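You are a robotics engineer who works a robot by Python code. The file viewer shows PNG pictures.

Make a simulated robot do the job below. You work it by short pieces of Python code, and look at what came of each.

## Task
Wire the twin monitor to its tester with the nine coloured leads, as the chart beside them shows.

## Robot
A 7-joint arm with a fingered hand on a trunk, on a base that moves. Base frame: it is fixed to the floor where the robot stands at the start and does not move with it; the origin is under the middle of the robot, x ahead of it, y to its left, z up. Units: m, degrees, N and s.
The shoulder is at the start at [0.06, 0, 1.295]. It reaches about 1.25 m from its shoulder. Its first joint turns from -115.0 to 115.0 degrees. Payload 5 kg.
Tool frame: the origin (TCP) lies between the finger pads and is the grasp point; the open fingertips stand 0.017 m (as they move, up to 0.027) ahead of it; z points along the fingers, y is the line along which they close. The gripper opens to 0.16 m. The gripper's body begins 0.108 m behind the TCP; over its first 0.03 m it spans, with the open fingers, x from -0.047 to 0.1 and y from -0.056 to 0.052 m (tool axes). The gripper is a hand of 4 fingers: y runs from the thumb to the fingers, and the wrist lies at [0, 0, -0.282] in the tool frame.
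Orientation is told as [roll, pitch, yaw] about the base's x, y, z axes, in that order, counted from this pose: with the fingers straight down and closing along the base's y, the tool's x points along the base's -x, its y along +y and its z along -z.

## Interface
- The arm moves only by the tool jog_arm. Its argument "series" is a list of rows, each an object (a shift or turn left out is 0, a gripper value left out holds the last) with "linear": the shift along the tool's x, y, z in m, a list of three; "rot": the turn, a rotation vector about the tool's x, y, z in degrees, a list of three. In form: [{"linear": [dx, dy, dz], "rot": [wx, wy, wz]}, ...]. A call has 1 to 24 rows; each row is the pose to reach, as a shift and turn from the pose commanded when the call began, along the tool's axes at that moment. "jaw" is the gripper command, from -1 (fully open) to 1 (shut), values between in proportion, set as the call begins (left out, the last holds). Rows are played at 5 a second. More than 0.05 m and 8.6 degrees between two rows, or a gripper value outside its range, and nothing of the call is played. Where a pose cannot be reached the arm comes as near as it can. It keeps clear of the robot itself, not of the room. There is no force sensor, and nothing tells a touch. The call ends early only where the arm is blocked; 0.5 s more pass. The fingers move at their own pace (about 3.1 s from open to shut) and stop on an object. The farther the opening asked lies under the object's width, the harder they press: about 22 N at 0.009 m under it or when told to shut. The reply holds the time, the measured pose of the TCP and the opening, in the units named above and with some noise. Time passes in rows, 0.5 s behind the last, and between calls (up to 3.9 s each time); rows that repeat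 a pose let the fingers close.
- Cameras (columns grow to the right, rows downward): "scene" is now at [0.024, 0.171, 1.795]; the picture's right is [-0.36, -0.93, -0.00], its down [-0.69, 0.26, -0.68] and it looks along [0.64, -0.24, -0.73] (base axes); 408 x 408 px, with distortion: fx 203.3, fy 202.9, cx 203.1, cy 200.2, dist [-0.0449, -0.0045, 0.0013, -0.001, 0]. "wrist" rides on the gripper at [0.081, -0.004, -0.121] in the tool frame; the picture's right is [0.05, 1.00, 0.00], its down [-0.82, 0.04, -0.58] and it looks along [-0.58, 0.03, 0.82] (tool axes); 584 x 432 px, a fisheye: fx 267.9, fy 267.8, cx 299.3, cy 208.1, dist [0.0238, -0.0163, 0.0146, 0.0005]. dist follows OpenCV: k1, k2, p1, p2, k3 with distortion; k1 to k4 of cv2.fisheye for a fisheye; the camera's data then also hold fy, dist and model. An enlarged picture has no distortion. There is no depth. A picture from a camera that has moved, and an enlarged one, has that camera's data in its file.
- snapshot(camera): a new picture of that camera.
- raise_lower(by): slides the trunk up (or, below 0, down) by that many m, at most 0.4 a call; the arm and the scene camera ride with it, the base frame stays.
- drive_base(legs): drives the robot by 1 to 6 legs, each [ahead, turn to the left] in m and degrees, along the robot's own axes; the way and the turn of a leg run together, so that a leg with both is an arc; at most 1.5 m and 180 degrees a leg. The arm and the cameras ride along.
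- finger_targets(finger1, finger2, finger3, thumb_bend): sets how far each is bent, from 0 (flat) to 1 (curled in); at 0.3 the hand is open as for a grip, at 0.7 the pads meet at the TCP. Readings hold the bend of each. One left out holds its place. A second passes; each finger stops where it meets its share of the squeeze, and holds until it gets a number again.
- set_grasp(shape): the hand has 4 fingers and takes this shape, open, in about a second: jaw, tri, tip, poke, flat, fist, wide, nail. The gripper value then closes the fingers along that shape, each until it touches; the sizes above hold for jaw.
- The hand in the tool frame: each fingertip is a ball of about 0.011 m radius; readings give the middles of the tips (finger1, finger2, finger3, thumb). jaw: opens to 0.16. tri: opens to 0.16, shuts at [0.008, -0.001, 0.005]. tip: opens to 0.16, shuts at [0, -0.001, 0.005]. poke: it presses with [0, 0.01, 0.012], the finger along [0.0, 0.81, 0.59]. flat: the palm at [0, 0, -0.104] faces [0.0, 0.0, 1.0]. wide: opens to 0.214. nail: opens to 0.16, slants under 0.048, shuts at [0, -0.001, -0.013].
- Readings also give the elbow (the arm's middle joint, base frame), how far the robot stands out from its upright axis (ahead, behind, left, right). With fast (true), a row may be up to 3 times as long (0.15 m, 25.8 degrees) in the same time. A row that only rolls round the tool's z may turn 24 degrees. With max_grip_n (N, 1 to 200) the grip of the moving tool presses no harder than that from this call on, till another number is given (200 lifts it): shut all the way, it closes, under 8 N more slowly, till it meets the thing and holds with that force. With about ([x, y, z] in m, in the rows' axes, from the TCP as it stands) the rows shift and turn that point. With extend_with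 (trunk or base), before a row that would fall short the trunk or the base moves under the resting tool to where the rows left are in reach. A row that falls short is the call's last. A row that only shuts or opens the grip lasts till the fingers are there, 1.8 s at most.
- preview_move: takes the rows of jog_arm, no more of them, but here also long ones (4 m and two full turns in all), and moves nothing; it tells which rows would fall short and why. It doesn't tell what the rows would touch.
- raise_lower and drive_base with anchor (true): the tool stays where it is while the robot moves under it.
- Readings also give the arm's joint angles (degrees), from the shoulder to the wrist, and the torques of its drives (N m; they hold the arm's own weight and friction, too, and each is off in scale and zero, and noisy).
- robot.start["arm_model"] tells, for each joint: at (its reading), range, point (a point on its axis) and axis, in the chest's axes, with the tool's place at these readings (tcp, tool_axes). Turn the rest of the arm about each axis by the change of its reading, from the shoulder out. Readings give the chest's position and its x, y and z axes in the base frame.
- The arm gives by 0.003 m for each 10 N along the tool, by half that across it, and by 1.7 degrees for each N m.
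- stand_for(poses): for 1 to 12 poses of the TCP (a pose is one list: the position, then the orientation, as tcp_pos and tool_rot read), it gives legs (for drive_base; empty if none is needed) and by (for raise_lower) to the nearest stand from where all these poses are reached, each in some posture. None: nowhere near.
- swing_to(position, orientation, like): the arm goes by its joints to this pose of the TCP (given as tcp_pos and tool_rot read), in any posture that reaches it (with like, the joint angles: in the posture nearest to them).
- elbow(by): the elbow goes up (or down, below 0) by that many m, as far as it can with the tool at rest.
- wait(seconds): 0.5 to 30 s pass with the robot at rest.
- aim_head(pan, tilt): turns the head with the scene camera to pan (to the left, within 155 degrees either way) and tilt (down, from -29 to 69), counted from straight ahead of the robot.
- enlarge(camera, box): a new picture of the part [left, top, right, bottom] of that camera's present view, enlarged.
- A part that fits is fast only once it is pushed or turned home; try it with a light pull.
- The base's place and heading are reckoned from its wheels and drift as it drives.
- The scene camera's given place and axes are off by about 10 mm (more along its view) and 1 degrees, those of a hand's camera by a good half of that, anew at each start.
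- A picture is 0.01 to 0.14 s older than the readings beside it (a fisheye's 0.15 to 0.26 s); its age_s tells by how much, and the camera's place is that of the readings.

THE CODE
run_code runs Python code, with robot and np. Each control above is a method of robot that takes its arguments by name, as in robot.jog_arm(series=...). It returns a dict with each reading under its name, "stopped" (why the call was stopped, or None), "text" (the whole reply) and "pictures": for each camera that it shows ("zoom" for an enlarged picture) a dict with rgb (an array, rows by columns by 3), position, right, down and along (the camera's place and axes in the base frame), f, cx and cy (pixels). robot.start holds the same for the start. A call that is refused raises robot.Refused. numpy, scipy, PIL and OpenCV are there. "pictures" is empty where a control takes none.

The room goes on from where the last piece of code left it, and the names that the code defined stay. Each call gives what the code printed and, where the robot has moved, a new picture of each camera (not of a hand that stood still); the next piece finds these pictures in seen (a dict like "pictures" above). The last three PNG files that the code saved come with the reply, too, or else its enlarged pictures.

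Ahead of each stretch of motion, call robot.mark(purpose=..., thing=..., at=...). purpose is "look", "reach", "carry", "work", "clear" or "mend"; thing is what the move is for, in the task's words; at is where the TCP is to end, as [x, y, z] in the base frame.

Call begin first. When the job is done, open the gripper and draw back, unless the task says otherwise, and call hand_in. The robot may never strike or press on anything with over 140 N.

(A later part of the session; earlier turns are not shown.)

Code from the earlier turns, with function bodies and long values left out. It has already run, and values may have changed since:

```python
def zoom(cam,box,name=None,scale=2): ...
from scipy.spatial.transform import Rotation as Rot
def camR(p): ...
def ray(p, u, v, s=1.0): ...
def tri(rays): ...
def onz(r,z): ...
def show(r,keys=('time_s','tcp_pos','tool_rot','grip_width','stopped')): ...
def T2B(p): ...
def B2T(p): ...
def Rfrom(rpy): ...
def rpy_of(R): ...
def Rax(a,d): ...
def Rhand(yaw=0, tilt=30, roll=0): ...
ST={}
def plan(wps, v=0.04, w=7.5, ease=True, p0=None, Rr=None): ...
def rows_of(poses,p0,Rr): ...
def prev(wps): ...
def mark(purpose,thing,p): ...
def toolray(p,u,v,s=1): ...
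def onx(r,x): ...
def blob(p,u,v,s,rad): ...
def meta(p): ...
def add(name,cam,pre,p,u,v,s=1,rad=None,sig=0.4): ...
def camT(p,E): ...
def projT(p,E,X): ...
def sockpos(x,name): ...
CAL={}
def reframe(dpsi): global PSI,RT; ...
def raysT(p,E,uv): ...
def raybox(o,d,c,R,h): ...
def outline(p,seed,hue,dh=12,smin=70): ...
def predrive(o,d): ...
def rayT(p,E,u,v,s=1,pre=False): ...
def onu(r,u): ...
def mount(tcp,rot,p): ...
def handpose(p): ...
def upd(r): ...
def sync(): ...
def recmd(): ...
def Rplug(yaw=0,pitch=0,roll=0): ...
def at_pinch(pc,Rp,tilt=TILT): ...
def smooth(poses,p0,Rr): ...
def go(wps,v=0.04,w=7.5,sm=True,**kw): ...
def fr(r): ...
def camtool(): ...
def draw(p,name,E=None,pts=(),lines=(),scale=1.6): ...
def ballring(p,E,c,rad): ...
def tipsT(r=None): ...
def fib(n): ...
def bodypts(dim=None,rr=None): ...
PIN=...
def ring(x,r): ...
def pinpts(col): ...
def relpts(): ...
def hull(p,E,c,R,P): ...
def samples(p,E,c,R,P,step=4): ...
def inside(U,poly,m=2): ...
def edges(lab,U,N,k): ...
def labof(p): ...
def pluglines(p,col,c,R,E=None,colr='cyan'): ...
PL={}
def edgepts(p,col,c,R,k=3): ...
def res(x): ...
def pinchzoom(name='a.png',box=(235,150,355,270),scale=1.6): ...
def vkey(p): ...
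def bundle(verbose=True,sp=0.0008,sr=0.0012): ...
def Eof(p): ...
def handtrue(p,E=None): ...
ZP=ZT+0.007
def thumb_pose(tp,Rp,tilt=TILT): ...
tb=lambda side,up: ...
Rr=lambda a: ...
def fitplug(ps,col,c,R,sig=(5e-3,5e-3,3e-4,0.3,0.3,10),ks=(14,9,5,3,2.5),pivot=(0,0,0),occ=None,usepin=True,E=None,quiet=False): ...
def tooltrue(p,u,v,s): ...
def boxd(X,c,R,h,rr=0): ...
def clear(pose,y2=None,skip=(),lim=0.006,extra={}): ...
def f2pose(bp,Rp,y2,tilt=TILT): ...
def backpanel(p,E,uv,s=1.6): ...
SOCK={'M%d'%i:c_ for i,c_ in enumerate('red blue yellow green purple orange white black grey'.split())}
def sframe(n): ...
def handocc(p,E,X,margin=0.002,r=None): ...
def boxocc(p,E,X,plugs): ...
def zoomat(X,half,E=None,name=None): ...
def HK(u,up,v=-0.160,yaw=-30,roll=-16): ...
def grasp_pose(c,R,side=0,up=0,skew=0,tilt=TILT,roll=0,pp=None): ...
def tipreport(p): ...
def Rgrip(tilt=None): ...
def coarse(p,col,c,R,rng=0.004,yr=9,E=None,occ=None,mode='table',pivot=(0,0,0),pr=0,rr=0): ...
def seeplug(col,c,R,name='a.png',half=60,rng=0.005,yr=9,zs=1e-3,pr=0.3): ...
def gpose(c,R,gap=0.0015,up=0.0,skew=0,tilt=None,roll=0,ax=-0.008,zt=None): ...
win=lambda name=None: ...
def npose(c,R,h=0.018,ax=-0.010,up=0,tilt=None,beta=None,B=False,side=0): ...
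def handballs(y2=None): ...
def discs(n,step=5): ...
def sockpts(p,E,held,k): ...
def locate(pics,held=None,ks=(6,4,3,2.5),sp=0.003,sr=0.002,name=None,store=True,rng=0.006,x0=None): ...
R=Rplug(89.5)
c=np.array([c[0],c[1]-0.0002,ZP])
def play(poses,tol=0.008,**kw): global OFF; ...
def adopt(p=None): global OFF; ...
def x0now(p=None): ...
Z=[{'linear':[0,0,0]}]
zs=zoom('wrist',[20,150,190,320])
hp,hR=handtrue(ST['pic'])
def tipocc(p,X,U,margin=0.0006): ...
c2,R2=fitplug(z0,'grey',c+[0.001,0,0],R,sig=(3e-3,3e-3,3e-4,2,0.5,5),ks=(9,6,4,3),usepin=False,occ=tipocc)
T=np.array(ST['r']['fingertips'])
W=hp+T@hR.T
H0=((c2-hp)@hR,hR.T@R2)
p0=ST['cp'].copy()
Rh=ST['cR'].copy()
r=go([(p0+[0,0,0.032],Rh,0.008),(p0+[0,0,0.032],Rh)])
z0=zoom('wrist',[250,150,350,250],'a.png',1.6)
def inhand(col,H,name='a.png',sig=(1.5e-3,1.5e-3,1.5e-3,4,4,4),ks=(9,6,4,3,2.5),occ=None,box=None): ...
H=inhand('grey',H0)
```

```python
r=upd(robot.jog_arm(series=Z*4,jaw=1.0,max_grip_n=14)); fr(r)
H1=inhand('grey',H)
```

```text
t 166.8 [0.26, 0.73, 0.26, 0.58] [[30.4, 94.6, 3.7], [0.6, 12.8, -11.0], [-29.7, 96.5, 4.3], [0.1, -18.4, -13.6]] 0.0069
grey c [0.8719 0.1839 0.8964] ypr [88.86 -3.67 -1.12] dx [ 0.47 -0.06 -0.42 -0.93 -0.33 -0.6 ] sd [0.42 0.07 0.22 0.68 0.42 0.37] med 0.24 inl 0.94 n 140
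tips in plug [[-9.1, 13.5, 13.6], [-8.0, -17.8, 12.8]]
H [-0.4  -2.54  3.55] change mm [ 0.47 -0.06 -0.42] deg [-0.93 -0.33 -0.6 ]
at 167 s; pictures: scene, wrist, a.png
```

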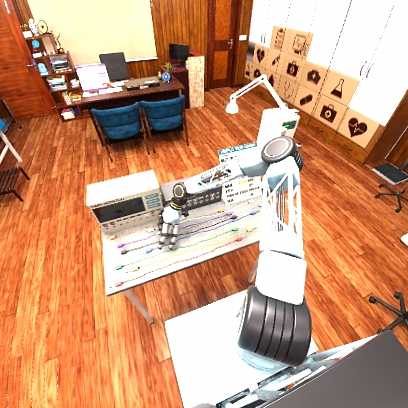

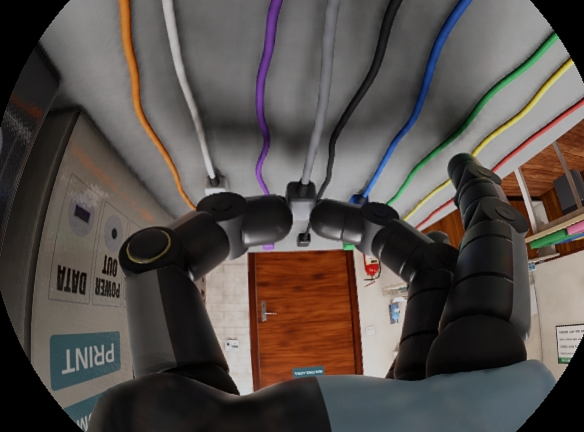

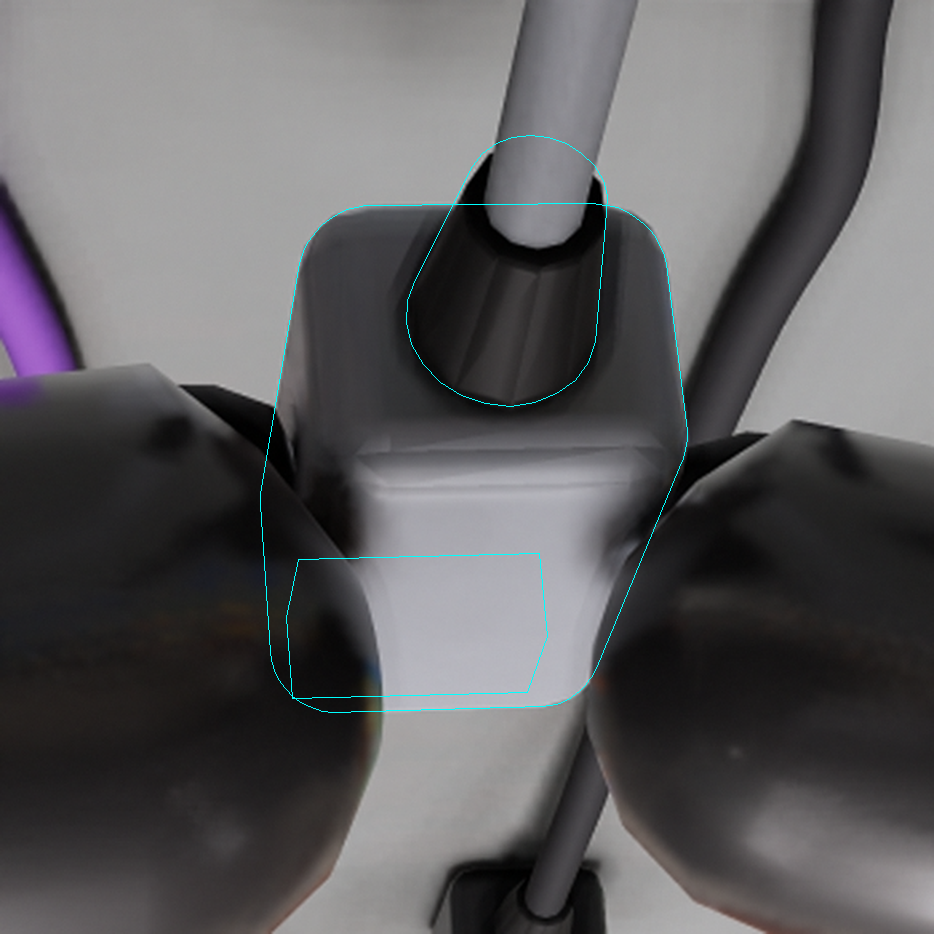

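```python
r=upd(robot.finger_targets(finger3=1.0)); fr(r)
H2=inhand('grey',H1)
```

```text
t 168.1 [0.27, 0.73, 0.39, 0.58] [[30.1, 93.4, 4.5], [0.6, 12.8, -11.0], [-29.7, 70.3, 11.8], [0.1, -18.4, -13.6]] 0.1038
grey c [0.8719 0.184  0.8964] ypr [88.81 -3.73 -1.18] dx [ 0.06  0.   -0.03 -0.07 -0.06 -0.05] sd [0.41 0.07 0.22 0.65 0.42 0.38] med 0.21 inl 0.96 n 140
tips in plug [[-9.1, 13.4, 13.7], [-8.0, -17.8, 12.9]]
H [-0.44 -2.54  3.61] change mm [ 0.06  0.   -0.03] deg [-0.07 -0.06 -0.05]
at 168 s; pictures: scene, wrist, a.png
```

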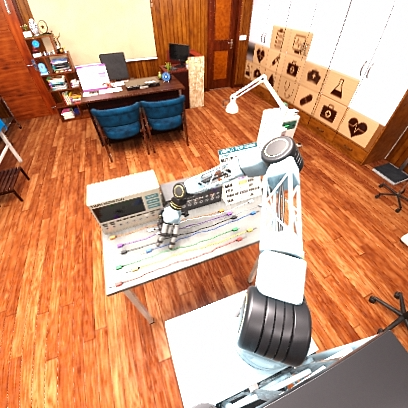

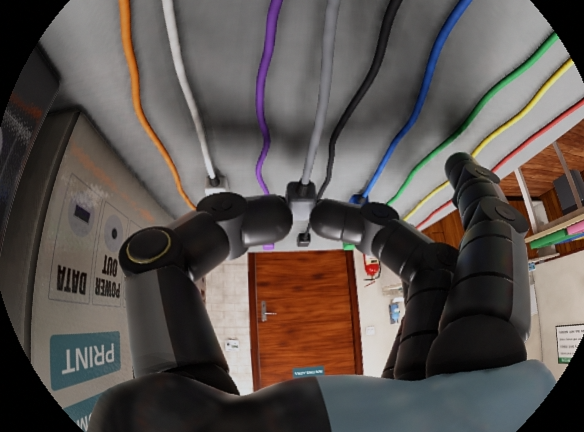

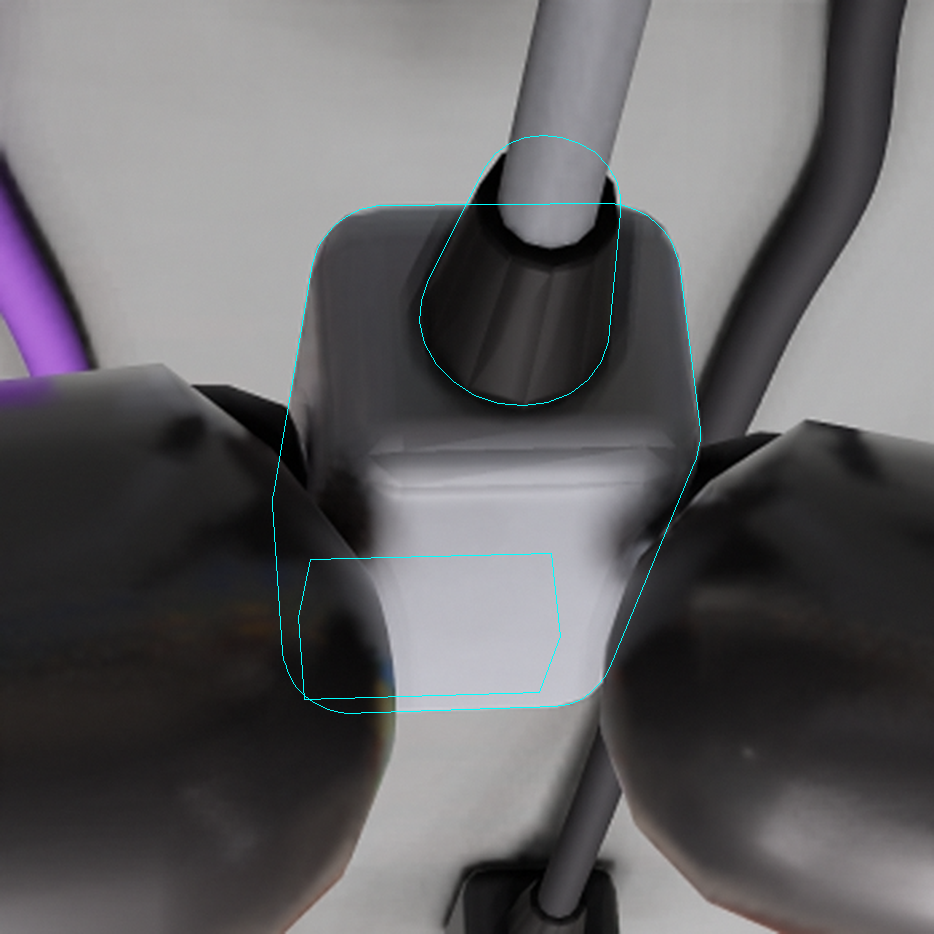

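```python
H=H2
def hand_for(c,R,H_=None):
    H_=H if H_ is None else H_; hR=R@H_[1].T; return c-hR@H_[0],hR
def atsock(n,d,pitch=0,roll=0,yaw=0,dv=0,dz=0):
    # plug pose with its pin tip d in front of the hole's middle (d<0: inside)
    s,Rs=sframe(n); Rp=Rs@Rplug(yaw,pitch,roll); L=PIN[SOCK[n]][0]
    return s+Rs@np.array([0,dv,dz])-Rp[:,0]*(0.014+L+d),Rp
def plugnow(H_=None):
    H_=H if H_ is None else H_; hp,hR=handtrue(ST['pic']); return hp+hR@H_[0],hR@H_[1]
pre=hand_for(*atsock('M8',0.040,pitch=3))
mid=hand_for(np.array([0.888,0.172,0.916]),Rplug(50,0))
print(prev([mid,pre]))
mark('carry','grey lead, monitor end',hand_for(*atsock('M8',-0.007,pitch=3))[0])
r=go([mid,pre,pre,pre],v=0.008,w=5); fr(r); print(r['joint angles'],r['joint torques'])
```

```text
every row is in reach
fingertips at the last pose, as now bent (base frame): [[0.926, 0.107, 0.913], [0.938, 0.022, 0.931], [0.98, 0.076, 0.93], [0.933, -0.01, 0.93]]
t 172.5 pos [0.9294 0.1629 0.919 ] err mm [1.3 1.9 0.1] deg [-0.1   0.06 -0.  ] stopped None
t 172.5 [0.27, 0.73, 0.43, 0.58] [[30.1, 93.4, 4.5], [0.6, 12.8, -11.0], [-30.1, 63.2, 13.8], [0.1, -18.4, -13.6]] 0.1038
[-5.6, 47.5, 8.3, 118.5, 12.7, -13.7, -96.4] [-1.33, -38.94, -0.17, -8.1, 0.23, -0.64, 0.15]
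at 173 s; pictures: scene, wrist
```

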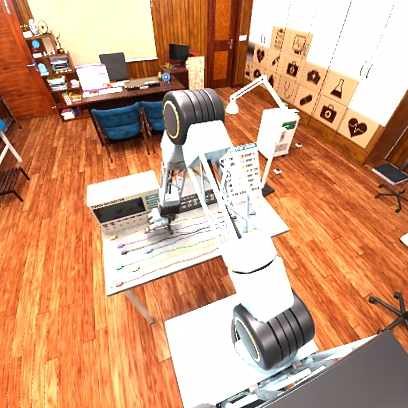

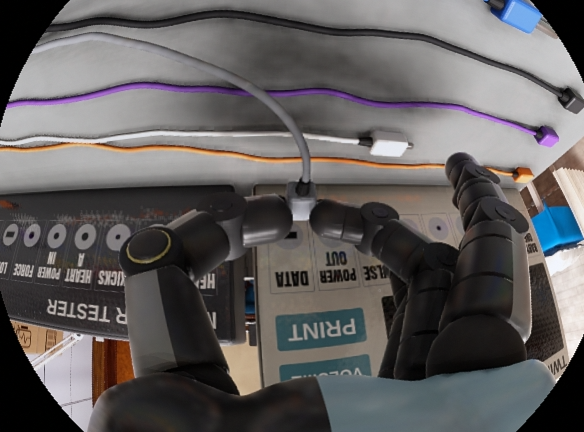

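```python
r=upd(robot.finger_targets(finger3=1.0)); fr(r)
r=upd(robot.wait(seconds=1.0)); fr(r)
zoom('wrist',[330,180,480,330],'a.png',1.6)
```

```text
t 173.7 [0.27, 0.75, 0.54, 0.56] [[30.1, 93.4, 4.5], [0.2, 8.5, -11.7], [-30.2, 39.4, 13.7], [0.9, -17.6, -15.4]] 0.1017
t 174.7 [0.27, 0.75, 0.55, 0.56] [[30.1, 93.4, 4.5], [0.2, 8.5, -11.7], [-30.6, 37.0, 13.7], [0.9, -17.6, -15.4]] 0.1016
at 175 s; pictures: scene, wrist, a.png
```

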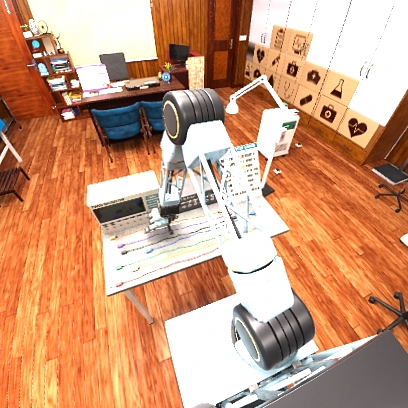

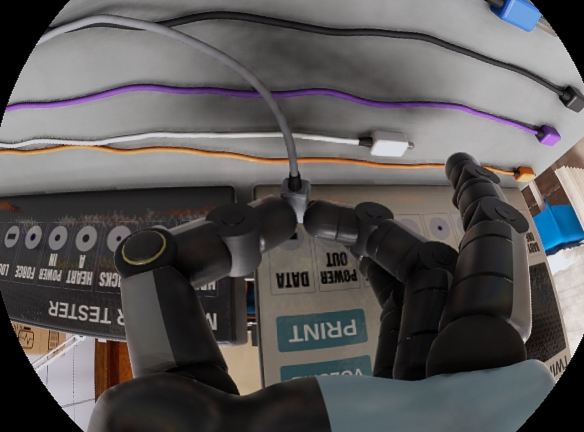

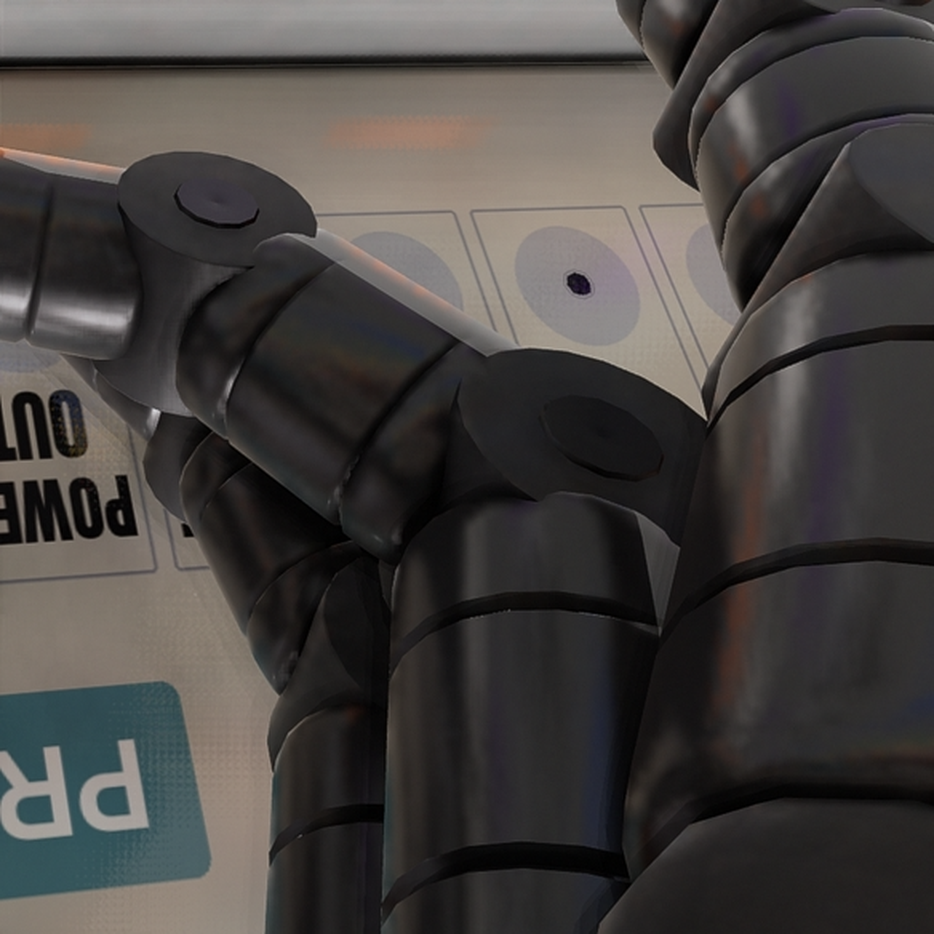

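```python
z=zoom('wrist',[255,155,345,245],'a.png',1.6); print(r['text'])
```

```text
time_s: 174.7
tcp_pos: [0.9407, 0.0105, 0.9198]
tool_rot: [7.0, -26.9, -8.8]
grip_width: 0.1016
shape: fingers
bend: [0.27, 0.75, 0.55, 0.56]
fingertips: [[0.0301, 0.0934, 0.0045], [0.0002, 0.0085, -0.0117], [-0.0306, 0.037, 0.0137], [0.0009, -0.0176, -0.0154]]
joint angles: [-5.7, 47.4, 8.3, 118.5, 12.8, -13.7, -96.4]
joint torques: [-1.42, -38.79, 0.05, -7.67, 0.16, -0.42, 0.16]
elbow: [0.6522, -0.0543, 1.6024]
trunk travel left (down, up): [-0.65, 0.34]
robot x, y, heading: [0.2014, -0.0143, -9.9]
stands out: [0.77, 0.31, 0.35, 0.35]
chest position: [0.1994, -0.0162, 1.2966]
chest axes: [[0.9841, -0.1775, -0.0001], [0.1775, 0.9841, -0.0001], [0.0001, 0.0001, 1.0]]
head pan, tilt: [-20.9, 47.1]
at 175 s; pictures: a.png
```

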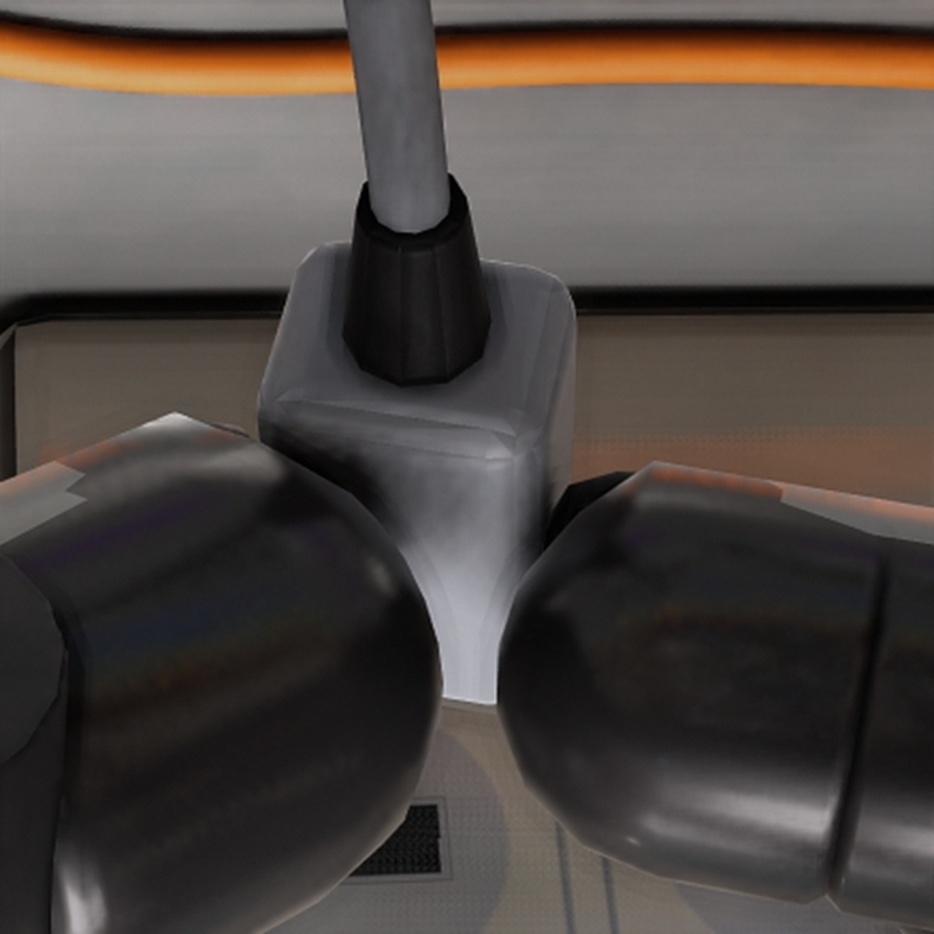

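```python
def tipocc(p,X,U,margin=0.0008):
    hp,hR=handtrue(p); T=np.array(ST['r']['fingertips']); o,_=camT(p,Eof(p)); m=np.zeros(len(U),bool)
    _,D=raysT(p,Eof(p),U)
    for t,rad,dr in ((T[1],0.011,np.array([0,0.88,-0.47])),(T[3],0.0125,np.array([0,-0.92,-0.38]))):
        for s_ in (0,0.006,0.012,0.018,0.024):
            C=hp+hR@(t+s_*dr)-o; tt=D@C; m|=(C@C-tt*tt)<(rad+margin)**2
        C=hp+hR@(t+np.array([0.003,-np.sign(dr[1])*0.006,0.009]))-o; tt=D@C; m|=(C@C-tt*tt)<0.004**2
    return m
hp,hR=handtrue(ST['pic'])
Hg=(H[0]+np.array([0,-0.002,0.002]),H[1]@Rplug(6,-5,-8))
cc,Rc=coarse(z,'grey',hp+hR@Hg[0],hR@Hg[1],rng=0.005,yr=9,occ=tipocc,mode='air',pr=8,rr=12)
H3=inhand('grey',((cc-hp)@hR,hR.T@Rc),sig=(2e-3,3e-3,2e-3,8,8,8),ks=(9,6,4,3,2.5))
print('total',((H3[0]-H[0])@H[1]*1000).round(2),Rot.from_matrix(H[1].T@H3[1]).as_rotvec(degrees=True).round(2))
```

```text
grey c [0.9302 0.1569 0.9161] ypr [ 4.53 -4.67  8.74] dx [-1.96 -0.17  0.7   4.32  4.87 -3.26] sd [0.56 0.42 0.54 1.26 0.77 2.52] med 0.57 inl 0.67 n 123
tips in plug [[-5.8, 14.1, 13.2], [-8.6, -11.8, 17.6]]
H [-0.19 -4.78  3.44] change mm [-1.96 -0.17  0.7 ] deg [ 4.32  4.87 -3.26]
total [-0.16 -2.25 -0.22] [ 8.92 -7.37  4.95]
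at 175 s; pictures: a.png
```

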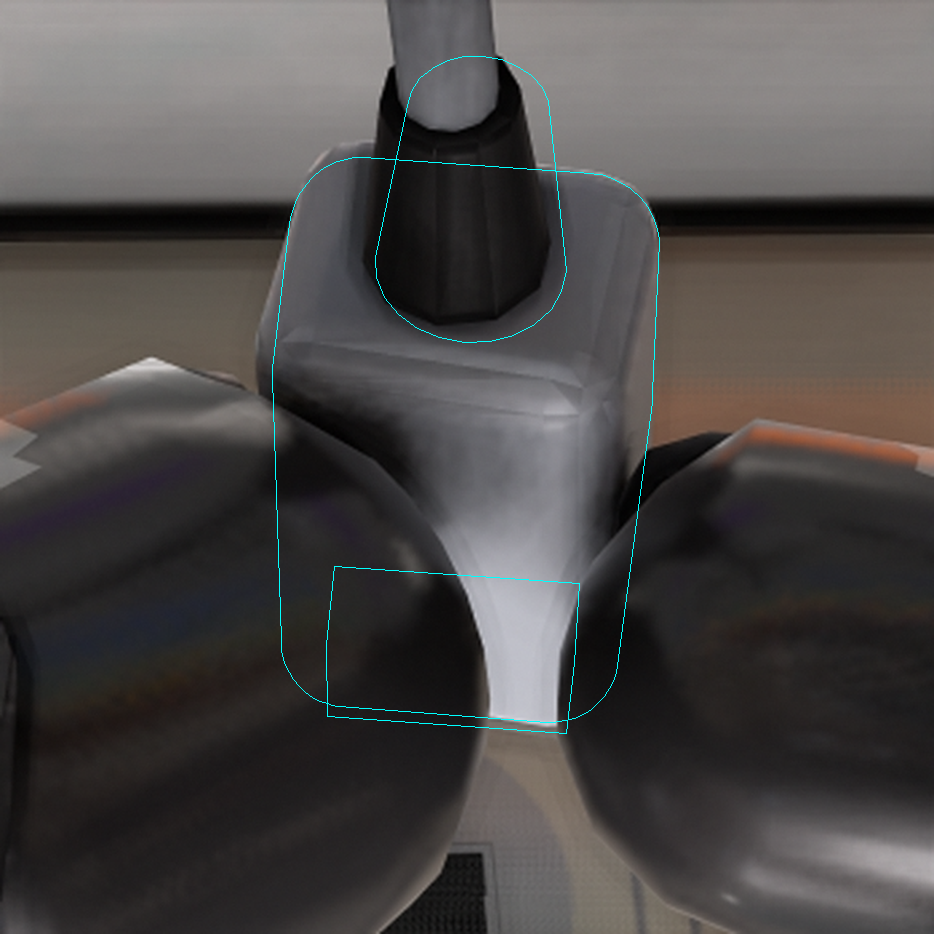

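```python
low=npose(np.array([0.872,0.184,ZP]),Rplug(88),h=0.020,ax=-0.009,up=0.016)
mark('mend','grey lead, monitor end',low[0])
r=go([mid,(low[0]+[0,0,0.012],low[1]),low,low],v=0.008,w=6); fr(r)
zoom('wrist',[255,155,345,245],'a.png',1.6)
```

```text
t 179.1 pos [0.8692 0.1804 0.8868] err mm [-0.5 -1.6  0.2] deg [-0.04  0.26  0.12] stopped None
t 179.1 [0.27, 0.75, 0.55, 0.56] [[30.1, 93.4, 4.5], [0.2, 8.5, -11.7], [-30.6, 37.0, 13.7], [0.9, -17.6, -15.4]] 0.1016
at 179 s; pictures: scene, wrist, a.png
```

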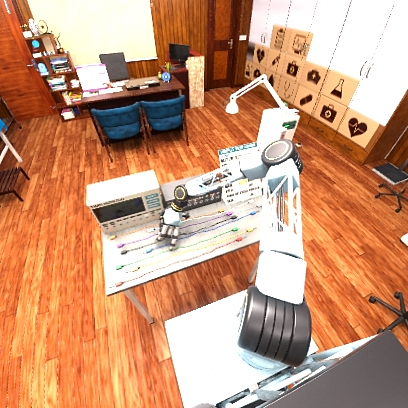

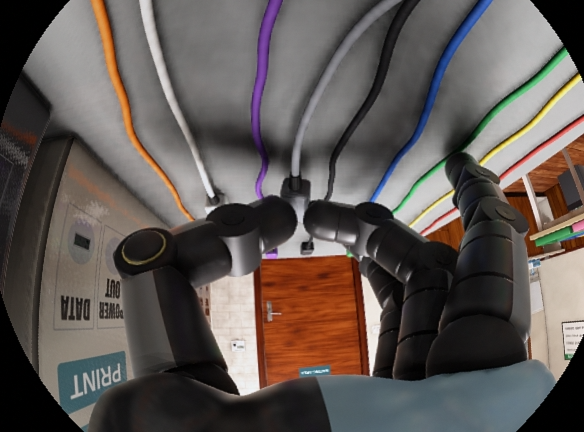

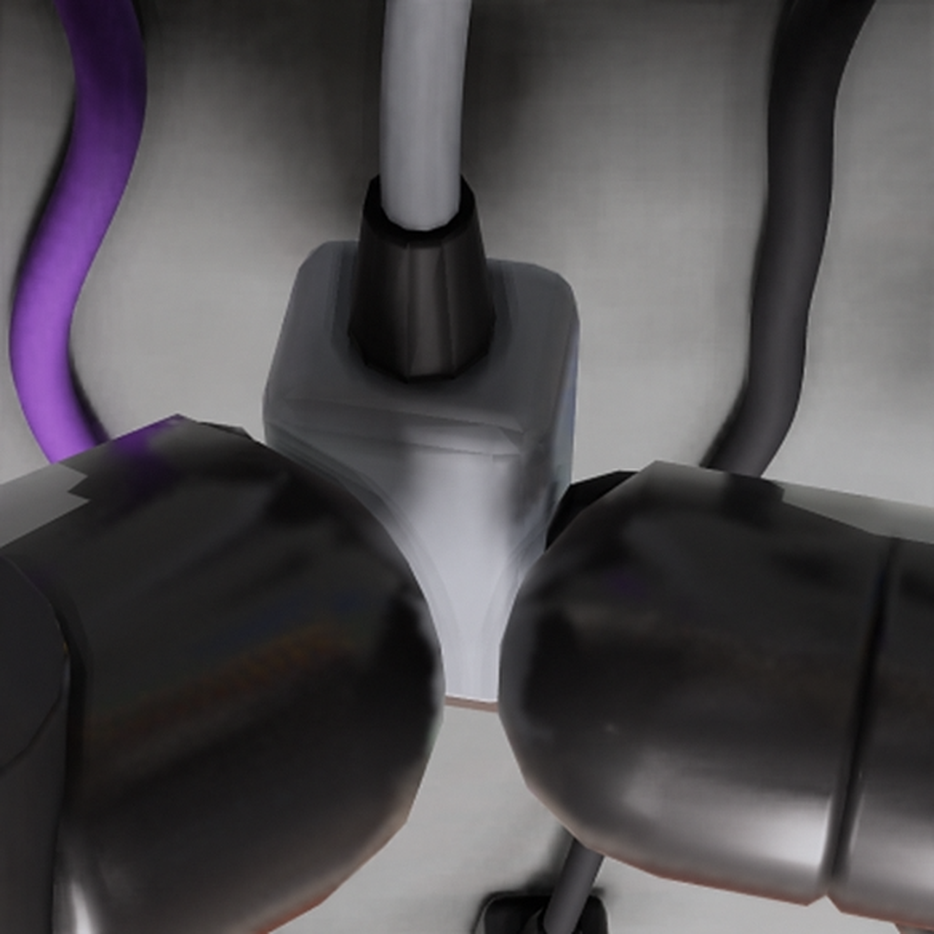

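```python
r=upd(robot.finger_targets(finger3=1.0)); fr(r)
zoom('wrist',[195,155,345,305],'a.png',1.6)
```

```text
t 180.2 [0.27, 0.75, 0.68, 0.56] [[30.1, 93.4, 4.5], [0.2, 8.5, -11.7], [-30.0, 12.7, 7.3], [0.9, -17.6, -15.4]] 0.1016
at 180 s; pictures: scene, wrist, a.png
```

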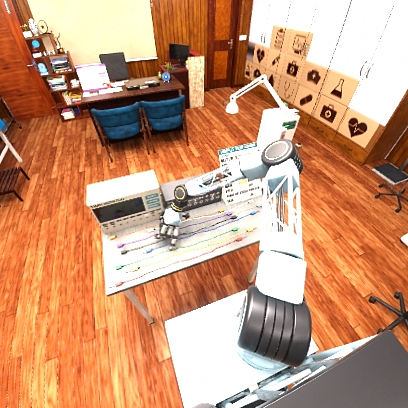

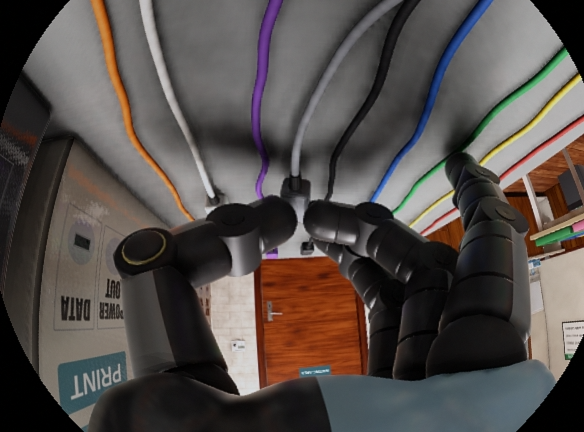

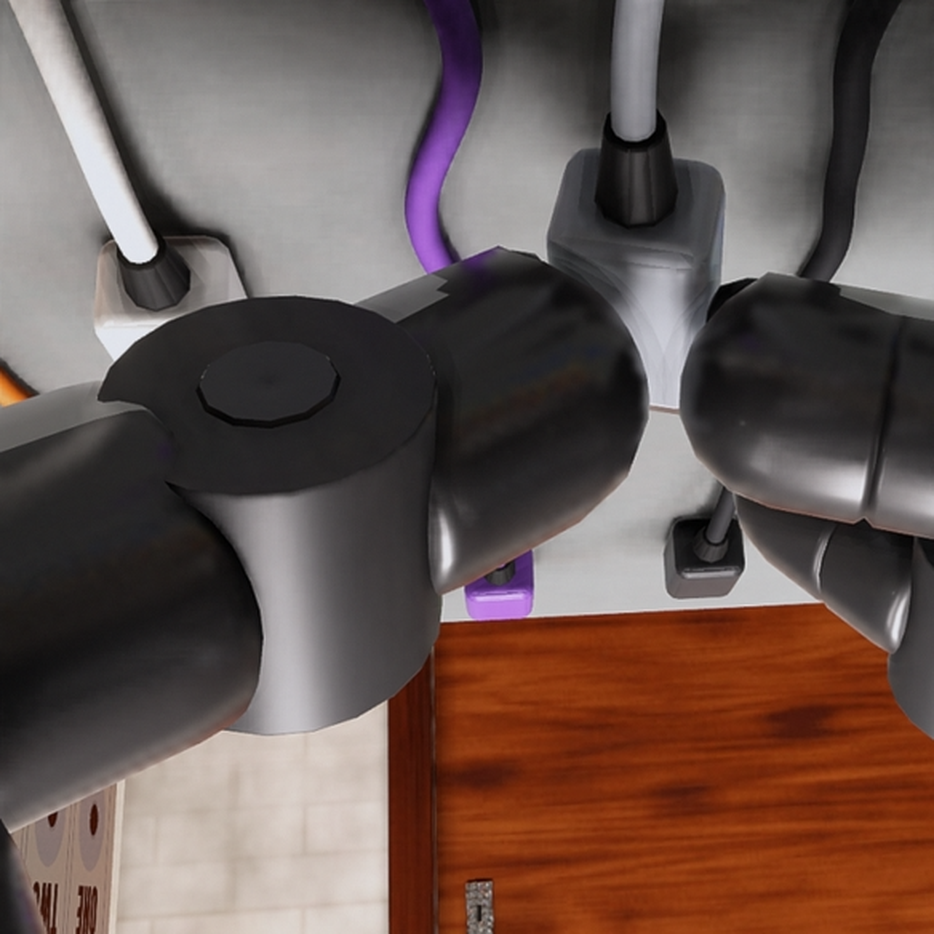

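```python
r=upd(robot.jog_arm(series=Z*4,jaw=1.0,max_grip_n=6)); fr(r)
zoom('wrist',[195,135,365,305],'a.png',1.6)
```

```text
t 181.2 [0.02, 0.76, 0.02, 0.46] [[29.7, 123.0, -12.2], [0.4, 7.0, -12.0], [-30.6, 124.0, -13.5], [-0.6, -36.1, -12.6]] 0.022
at 181 s; pictures: scene, wrist, a.png
```

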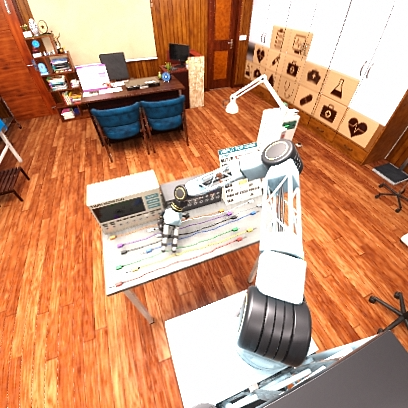

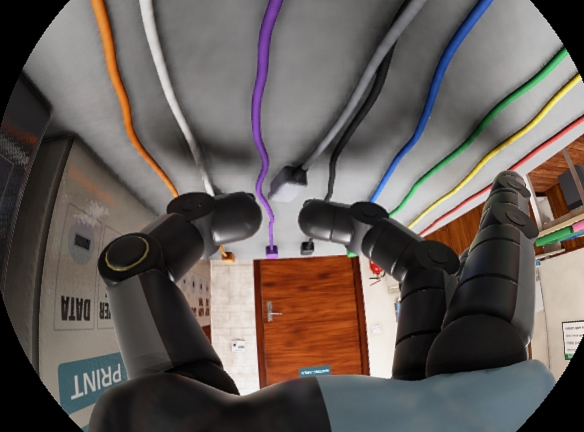

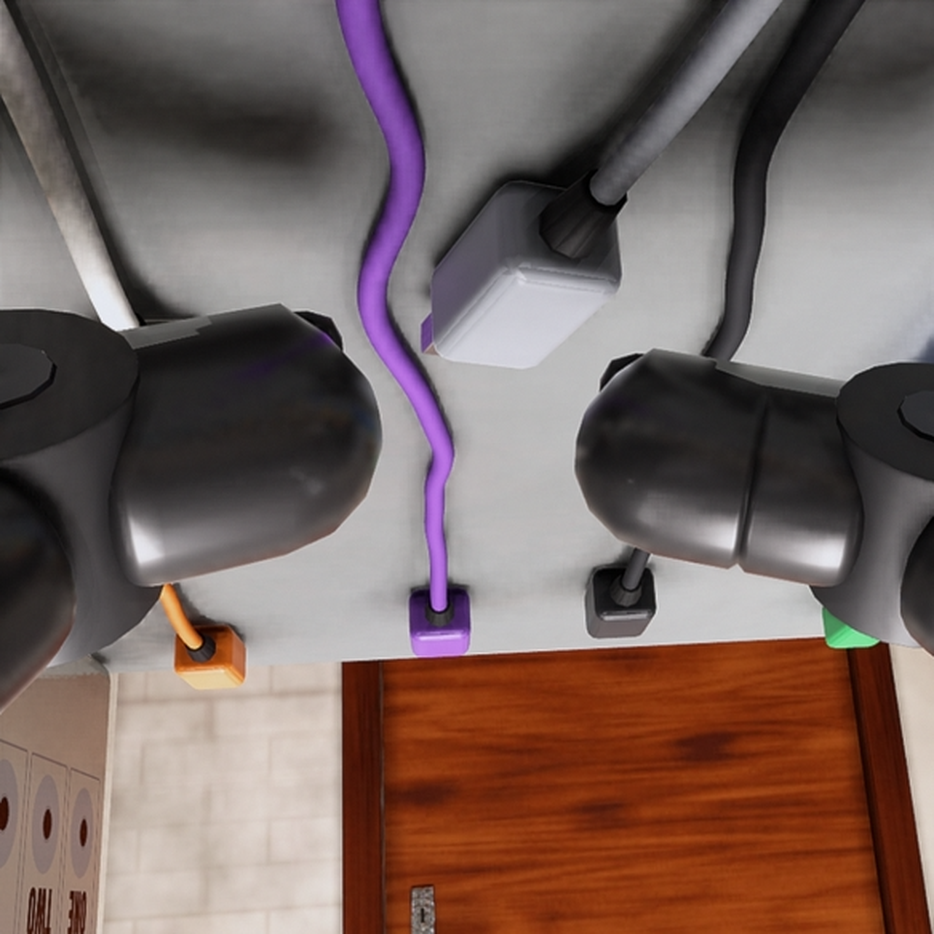

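```python
c=onz(rayT(ST['pic'],CAL['Ew']+x0now(),290,184),ZP); print(c)
R=Rplug(68)
hov=npose(c,R,h=0.020,ax=-0.011,up=0.022)
mark('mend','grey lead, monitor end',npose(c,R,h=0.020,ax=-0.011)[0])
r=go([hov,hov,hov],v=0.01,w=6,jaw=0.675); fr(r)
zs=zoom('wrist',[40,140,220,320])
x=locate([zs],x0=x0now(),rng=0.004,name='b.png')
c,R=seeplug('grey',c,R,'a.png',half=40,zs=1e-3,yr=12)
```

```text
[0.8756 0.1912 0.8678]
t 183.0 pos [0.8725 0.1871 0.8939] err mm [ 0.5 -1.1  1.3] deg [0.07 0.15 0.17] stopped None
t 183.0 [0.02, 0.69, 0.01, 0.53] [[29.7, 123.0, -12.2], [0.1, 23.8, -12.1], [-30.4, 124.9, -15.0], [0.4, -26.1, -14.0]] 0.024
locate dpos [-0.01  1.16 -0.82] drot [-0.02  0.    0.01] med 0.17 inl 0.95 n 88 ['M4', 'M8', 'T0']
grey c [0.8775 0.1941 0.8675] ypr [69.91 -0.08  0.  ] dx [ 1.22  0.16 -0.29  0.   -0.08 -1.09] sd [0.39 0.03 0.21 0.25 0.28 0.16] med 0.29 inl 0.89 n 248
at 183 s; pictures: scene, wrist, b.png, a.png
```

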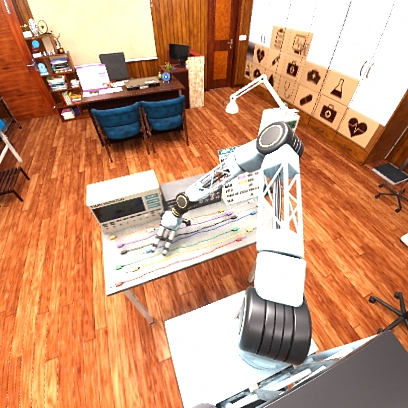

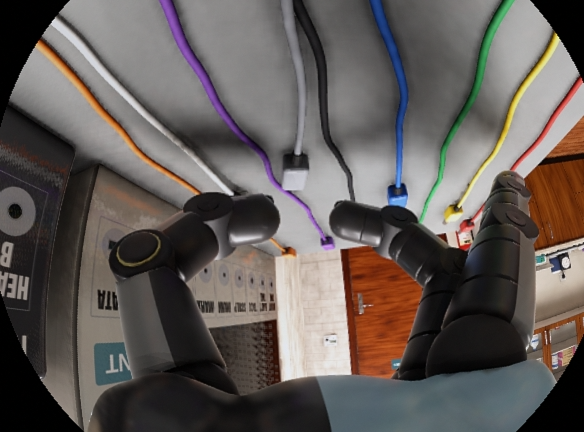

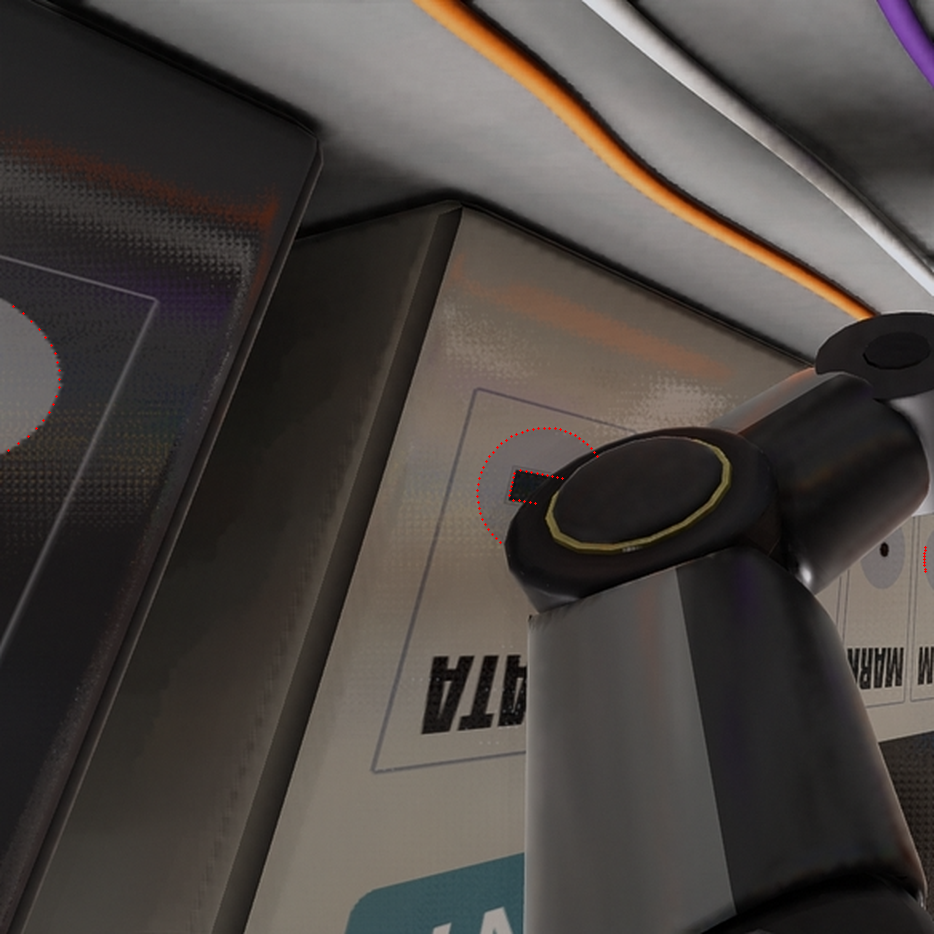

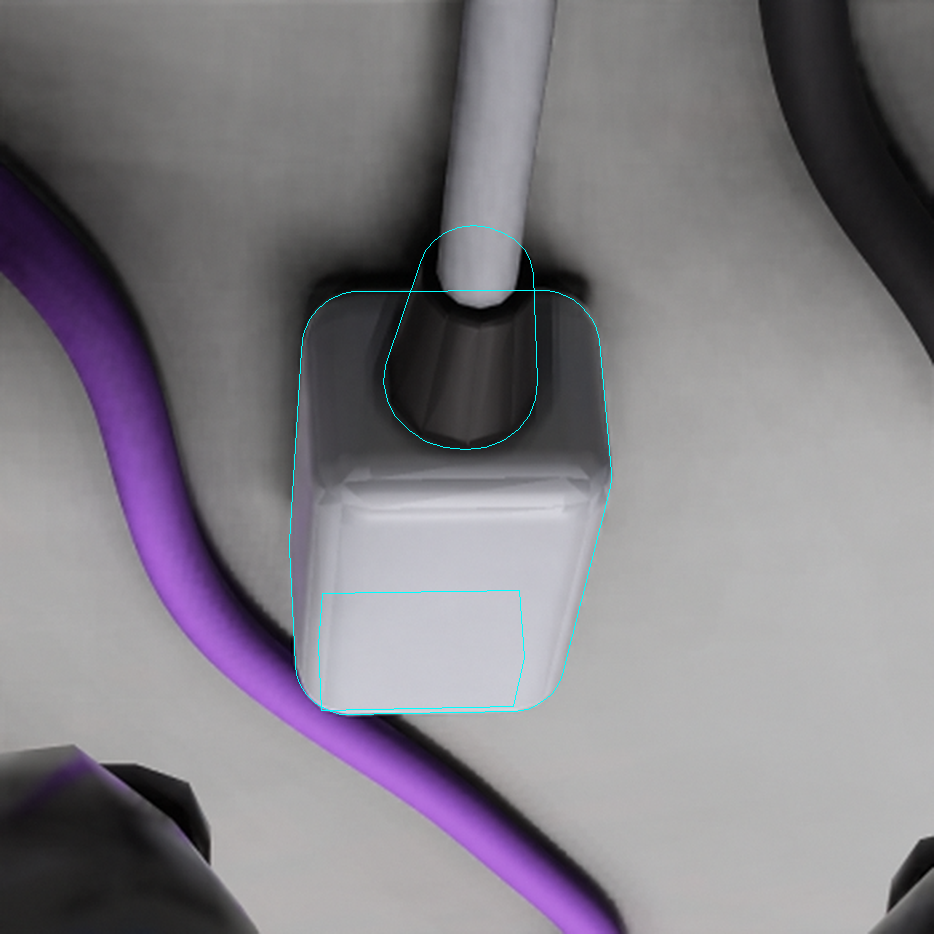

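```python
TILT=35
R=Rplug(69.9); c=np.array([c[0]-0.0001,c[1]-0.0004,ZP]); PL['greyL']=(c,R)
adopt()
def tips_rel(c,R):
    hp,hR=handtrue(ST['pic']); T=np.array(ST['r']['fingertips']); W=hp+T@hR.T
    q=(W-c)@R*1000; print('tips in plug: f2',q[1].round(1),'th',q[3].round(1),'mid',((q[1]+q[3])/2).round(1),'f1',q[0].round(1)); return q
def relplug(col,c,R,name='a.png',half=36,sz=2e-3):
    # fit the lying plug relative to the camera; returns its apparent pose
    z=zoomat(np.array([c]),half,E=Eof(ST['pic']))
    c2,R2=fitplug(z,col,c,R,sig=(2e-3,3e-3,sz,0.5,0.5,3),ks=(12,8,5,3,2.5),usepin=PIN[col][0]>0.02,occ=tipocc)
    if name: draw(z,name,E=Eof(z),lines=pluglines(z,col,c2,R2,E=Eof(z)))
    return c2,R2
g=npose(c,R,h=0.0185,ax=-0.0105,up=-0.0018)
r=go([npose(c,R,h=0.0185,ax=-0.0105,up=0.008)+(0.01,),g+(0.005,),g]); fr(r); print(r['joint torques'])
CAL['dv'][vkey(ST['pic'])]=x0now()
c2,R2=relplug('grey',c,R); q=tips_rel(c2,R2)
```

```text
t 184.3 pos [0.8753 0.1916 0.8655] err mm [ 1.3  0.4 -1.9] deg [ 0.07  0.13 -0.05] stopped None
t 184.3 [0.02, 0.69, 0.01, 0.53] [[29.7, 123.0, -12.2], [0.1, 23.8, -12.1], [-30.4, 124.9, -15.0], [0.4, -26.1, -14.0]] 0.0243
[-0.23, -38.53, 12.6, -2.89, 0.44, 0.02, 0.24]
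grey c [0.8775 0.1903 0.8676] ypr [70.95 -0.1  -0.  ] dx [-3.13 -1.28 -0.18 -0.   -0.1   1.05] sd [0.43 0.07 0.21 0.37 0.44 0.18] med 0.94 inl 0.58 n 301
tips in plug: f2 [-7.4 25.   9.7] th [ -6.7 -24.8   6.7] mid [-7.1  0.1  8.2] f1 [-35.8 124.2   1.6]
at 184 s; pictures: scene, wrist, a.png
```

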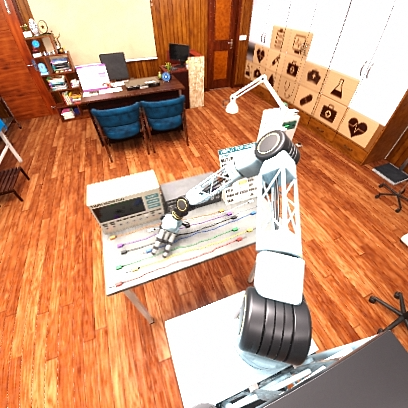

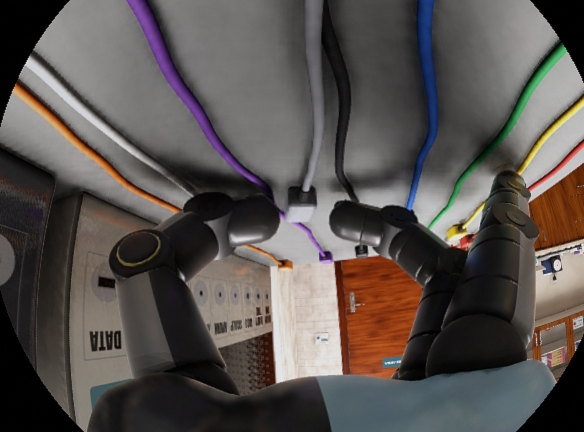

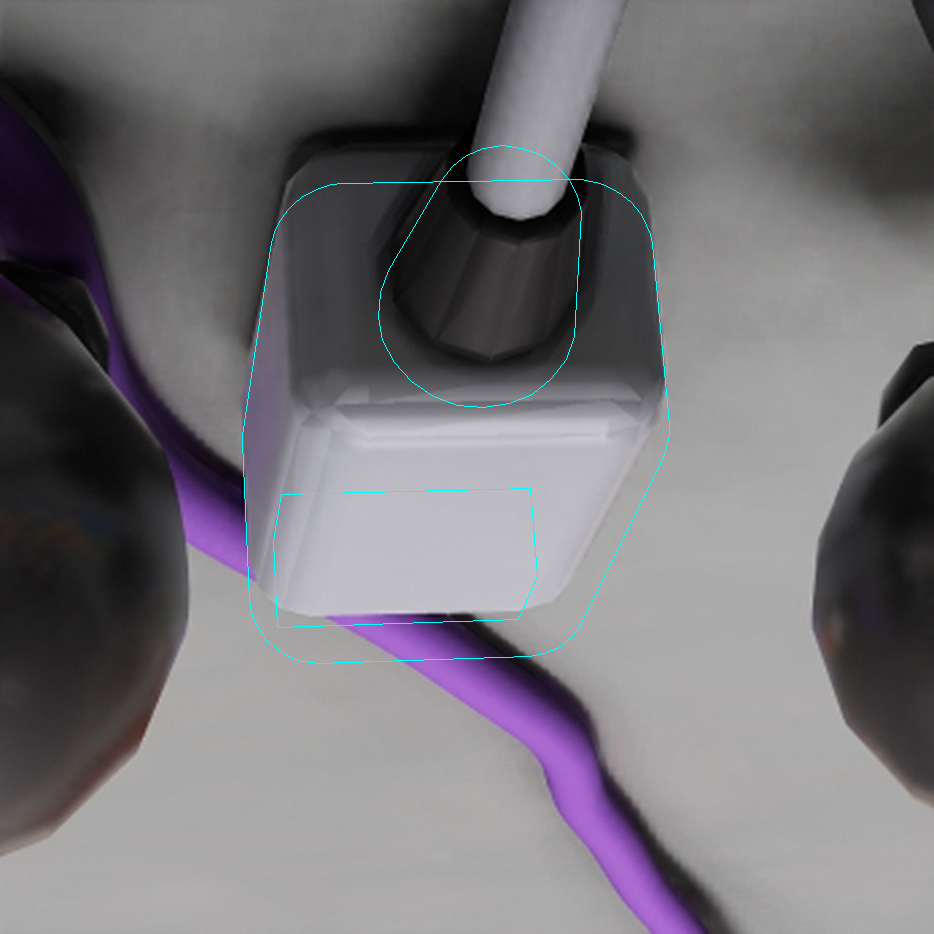

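```python
def relplug(col,c,R,name='a.png',half=36,sz=3e-3,rng=0.004):
    z=zoomat(np.array([c]),half,E=Eof(ST['pic']))
    c1,R1=coarse(z,col,c,R,rng=rng,yr=0,occ=tipocc,mode='air')
    c2,R2=fitplug(z,col,c1,R1,sig=(2e-3,3e-3,sz,0.5,0.5,3),ks=(7,5,3,2.5),usepin=PIN[col][0]>0.02,occ=tipocc)
    if name: draw(z,name,E=Eof(z),lines=pluglines(z,col,c2,R2,E=Eof(z)))
    return c2,R2
c2,R2=relplug('grey',c,R); q=tips_rel(c2,R2)
```

```text
grey c [0.8782 0.1941 0.8642] ypr [69.53 -0.23  0.1 ] dx [ 1.6   0.35 -0.8   0.1  -0.23 -0.37] sd [0.33 0.05 0.14 0.27 0.31 0.15] med 0.26 inl 0.93 n 294
tips in plug: f2 [-11.9  24.2  13.2] th [ -9.9 -25.6  10.2] mid [-10.9  -0.7  11.7] f1 [-42.7 122.7   5. ]
at 184 s; pictures: a.png
```

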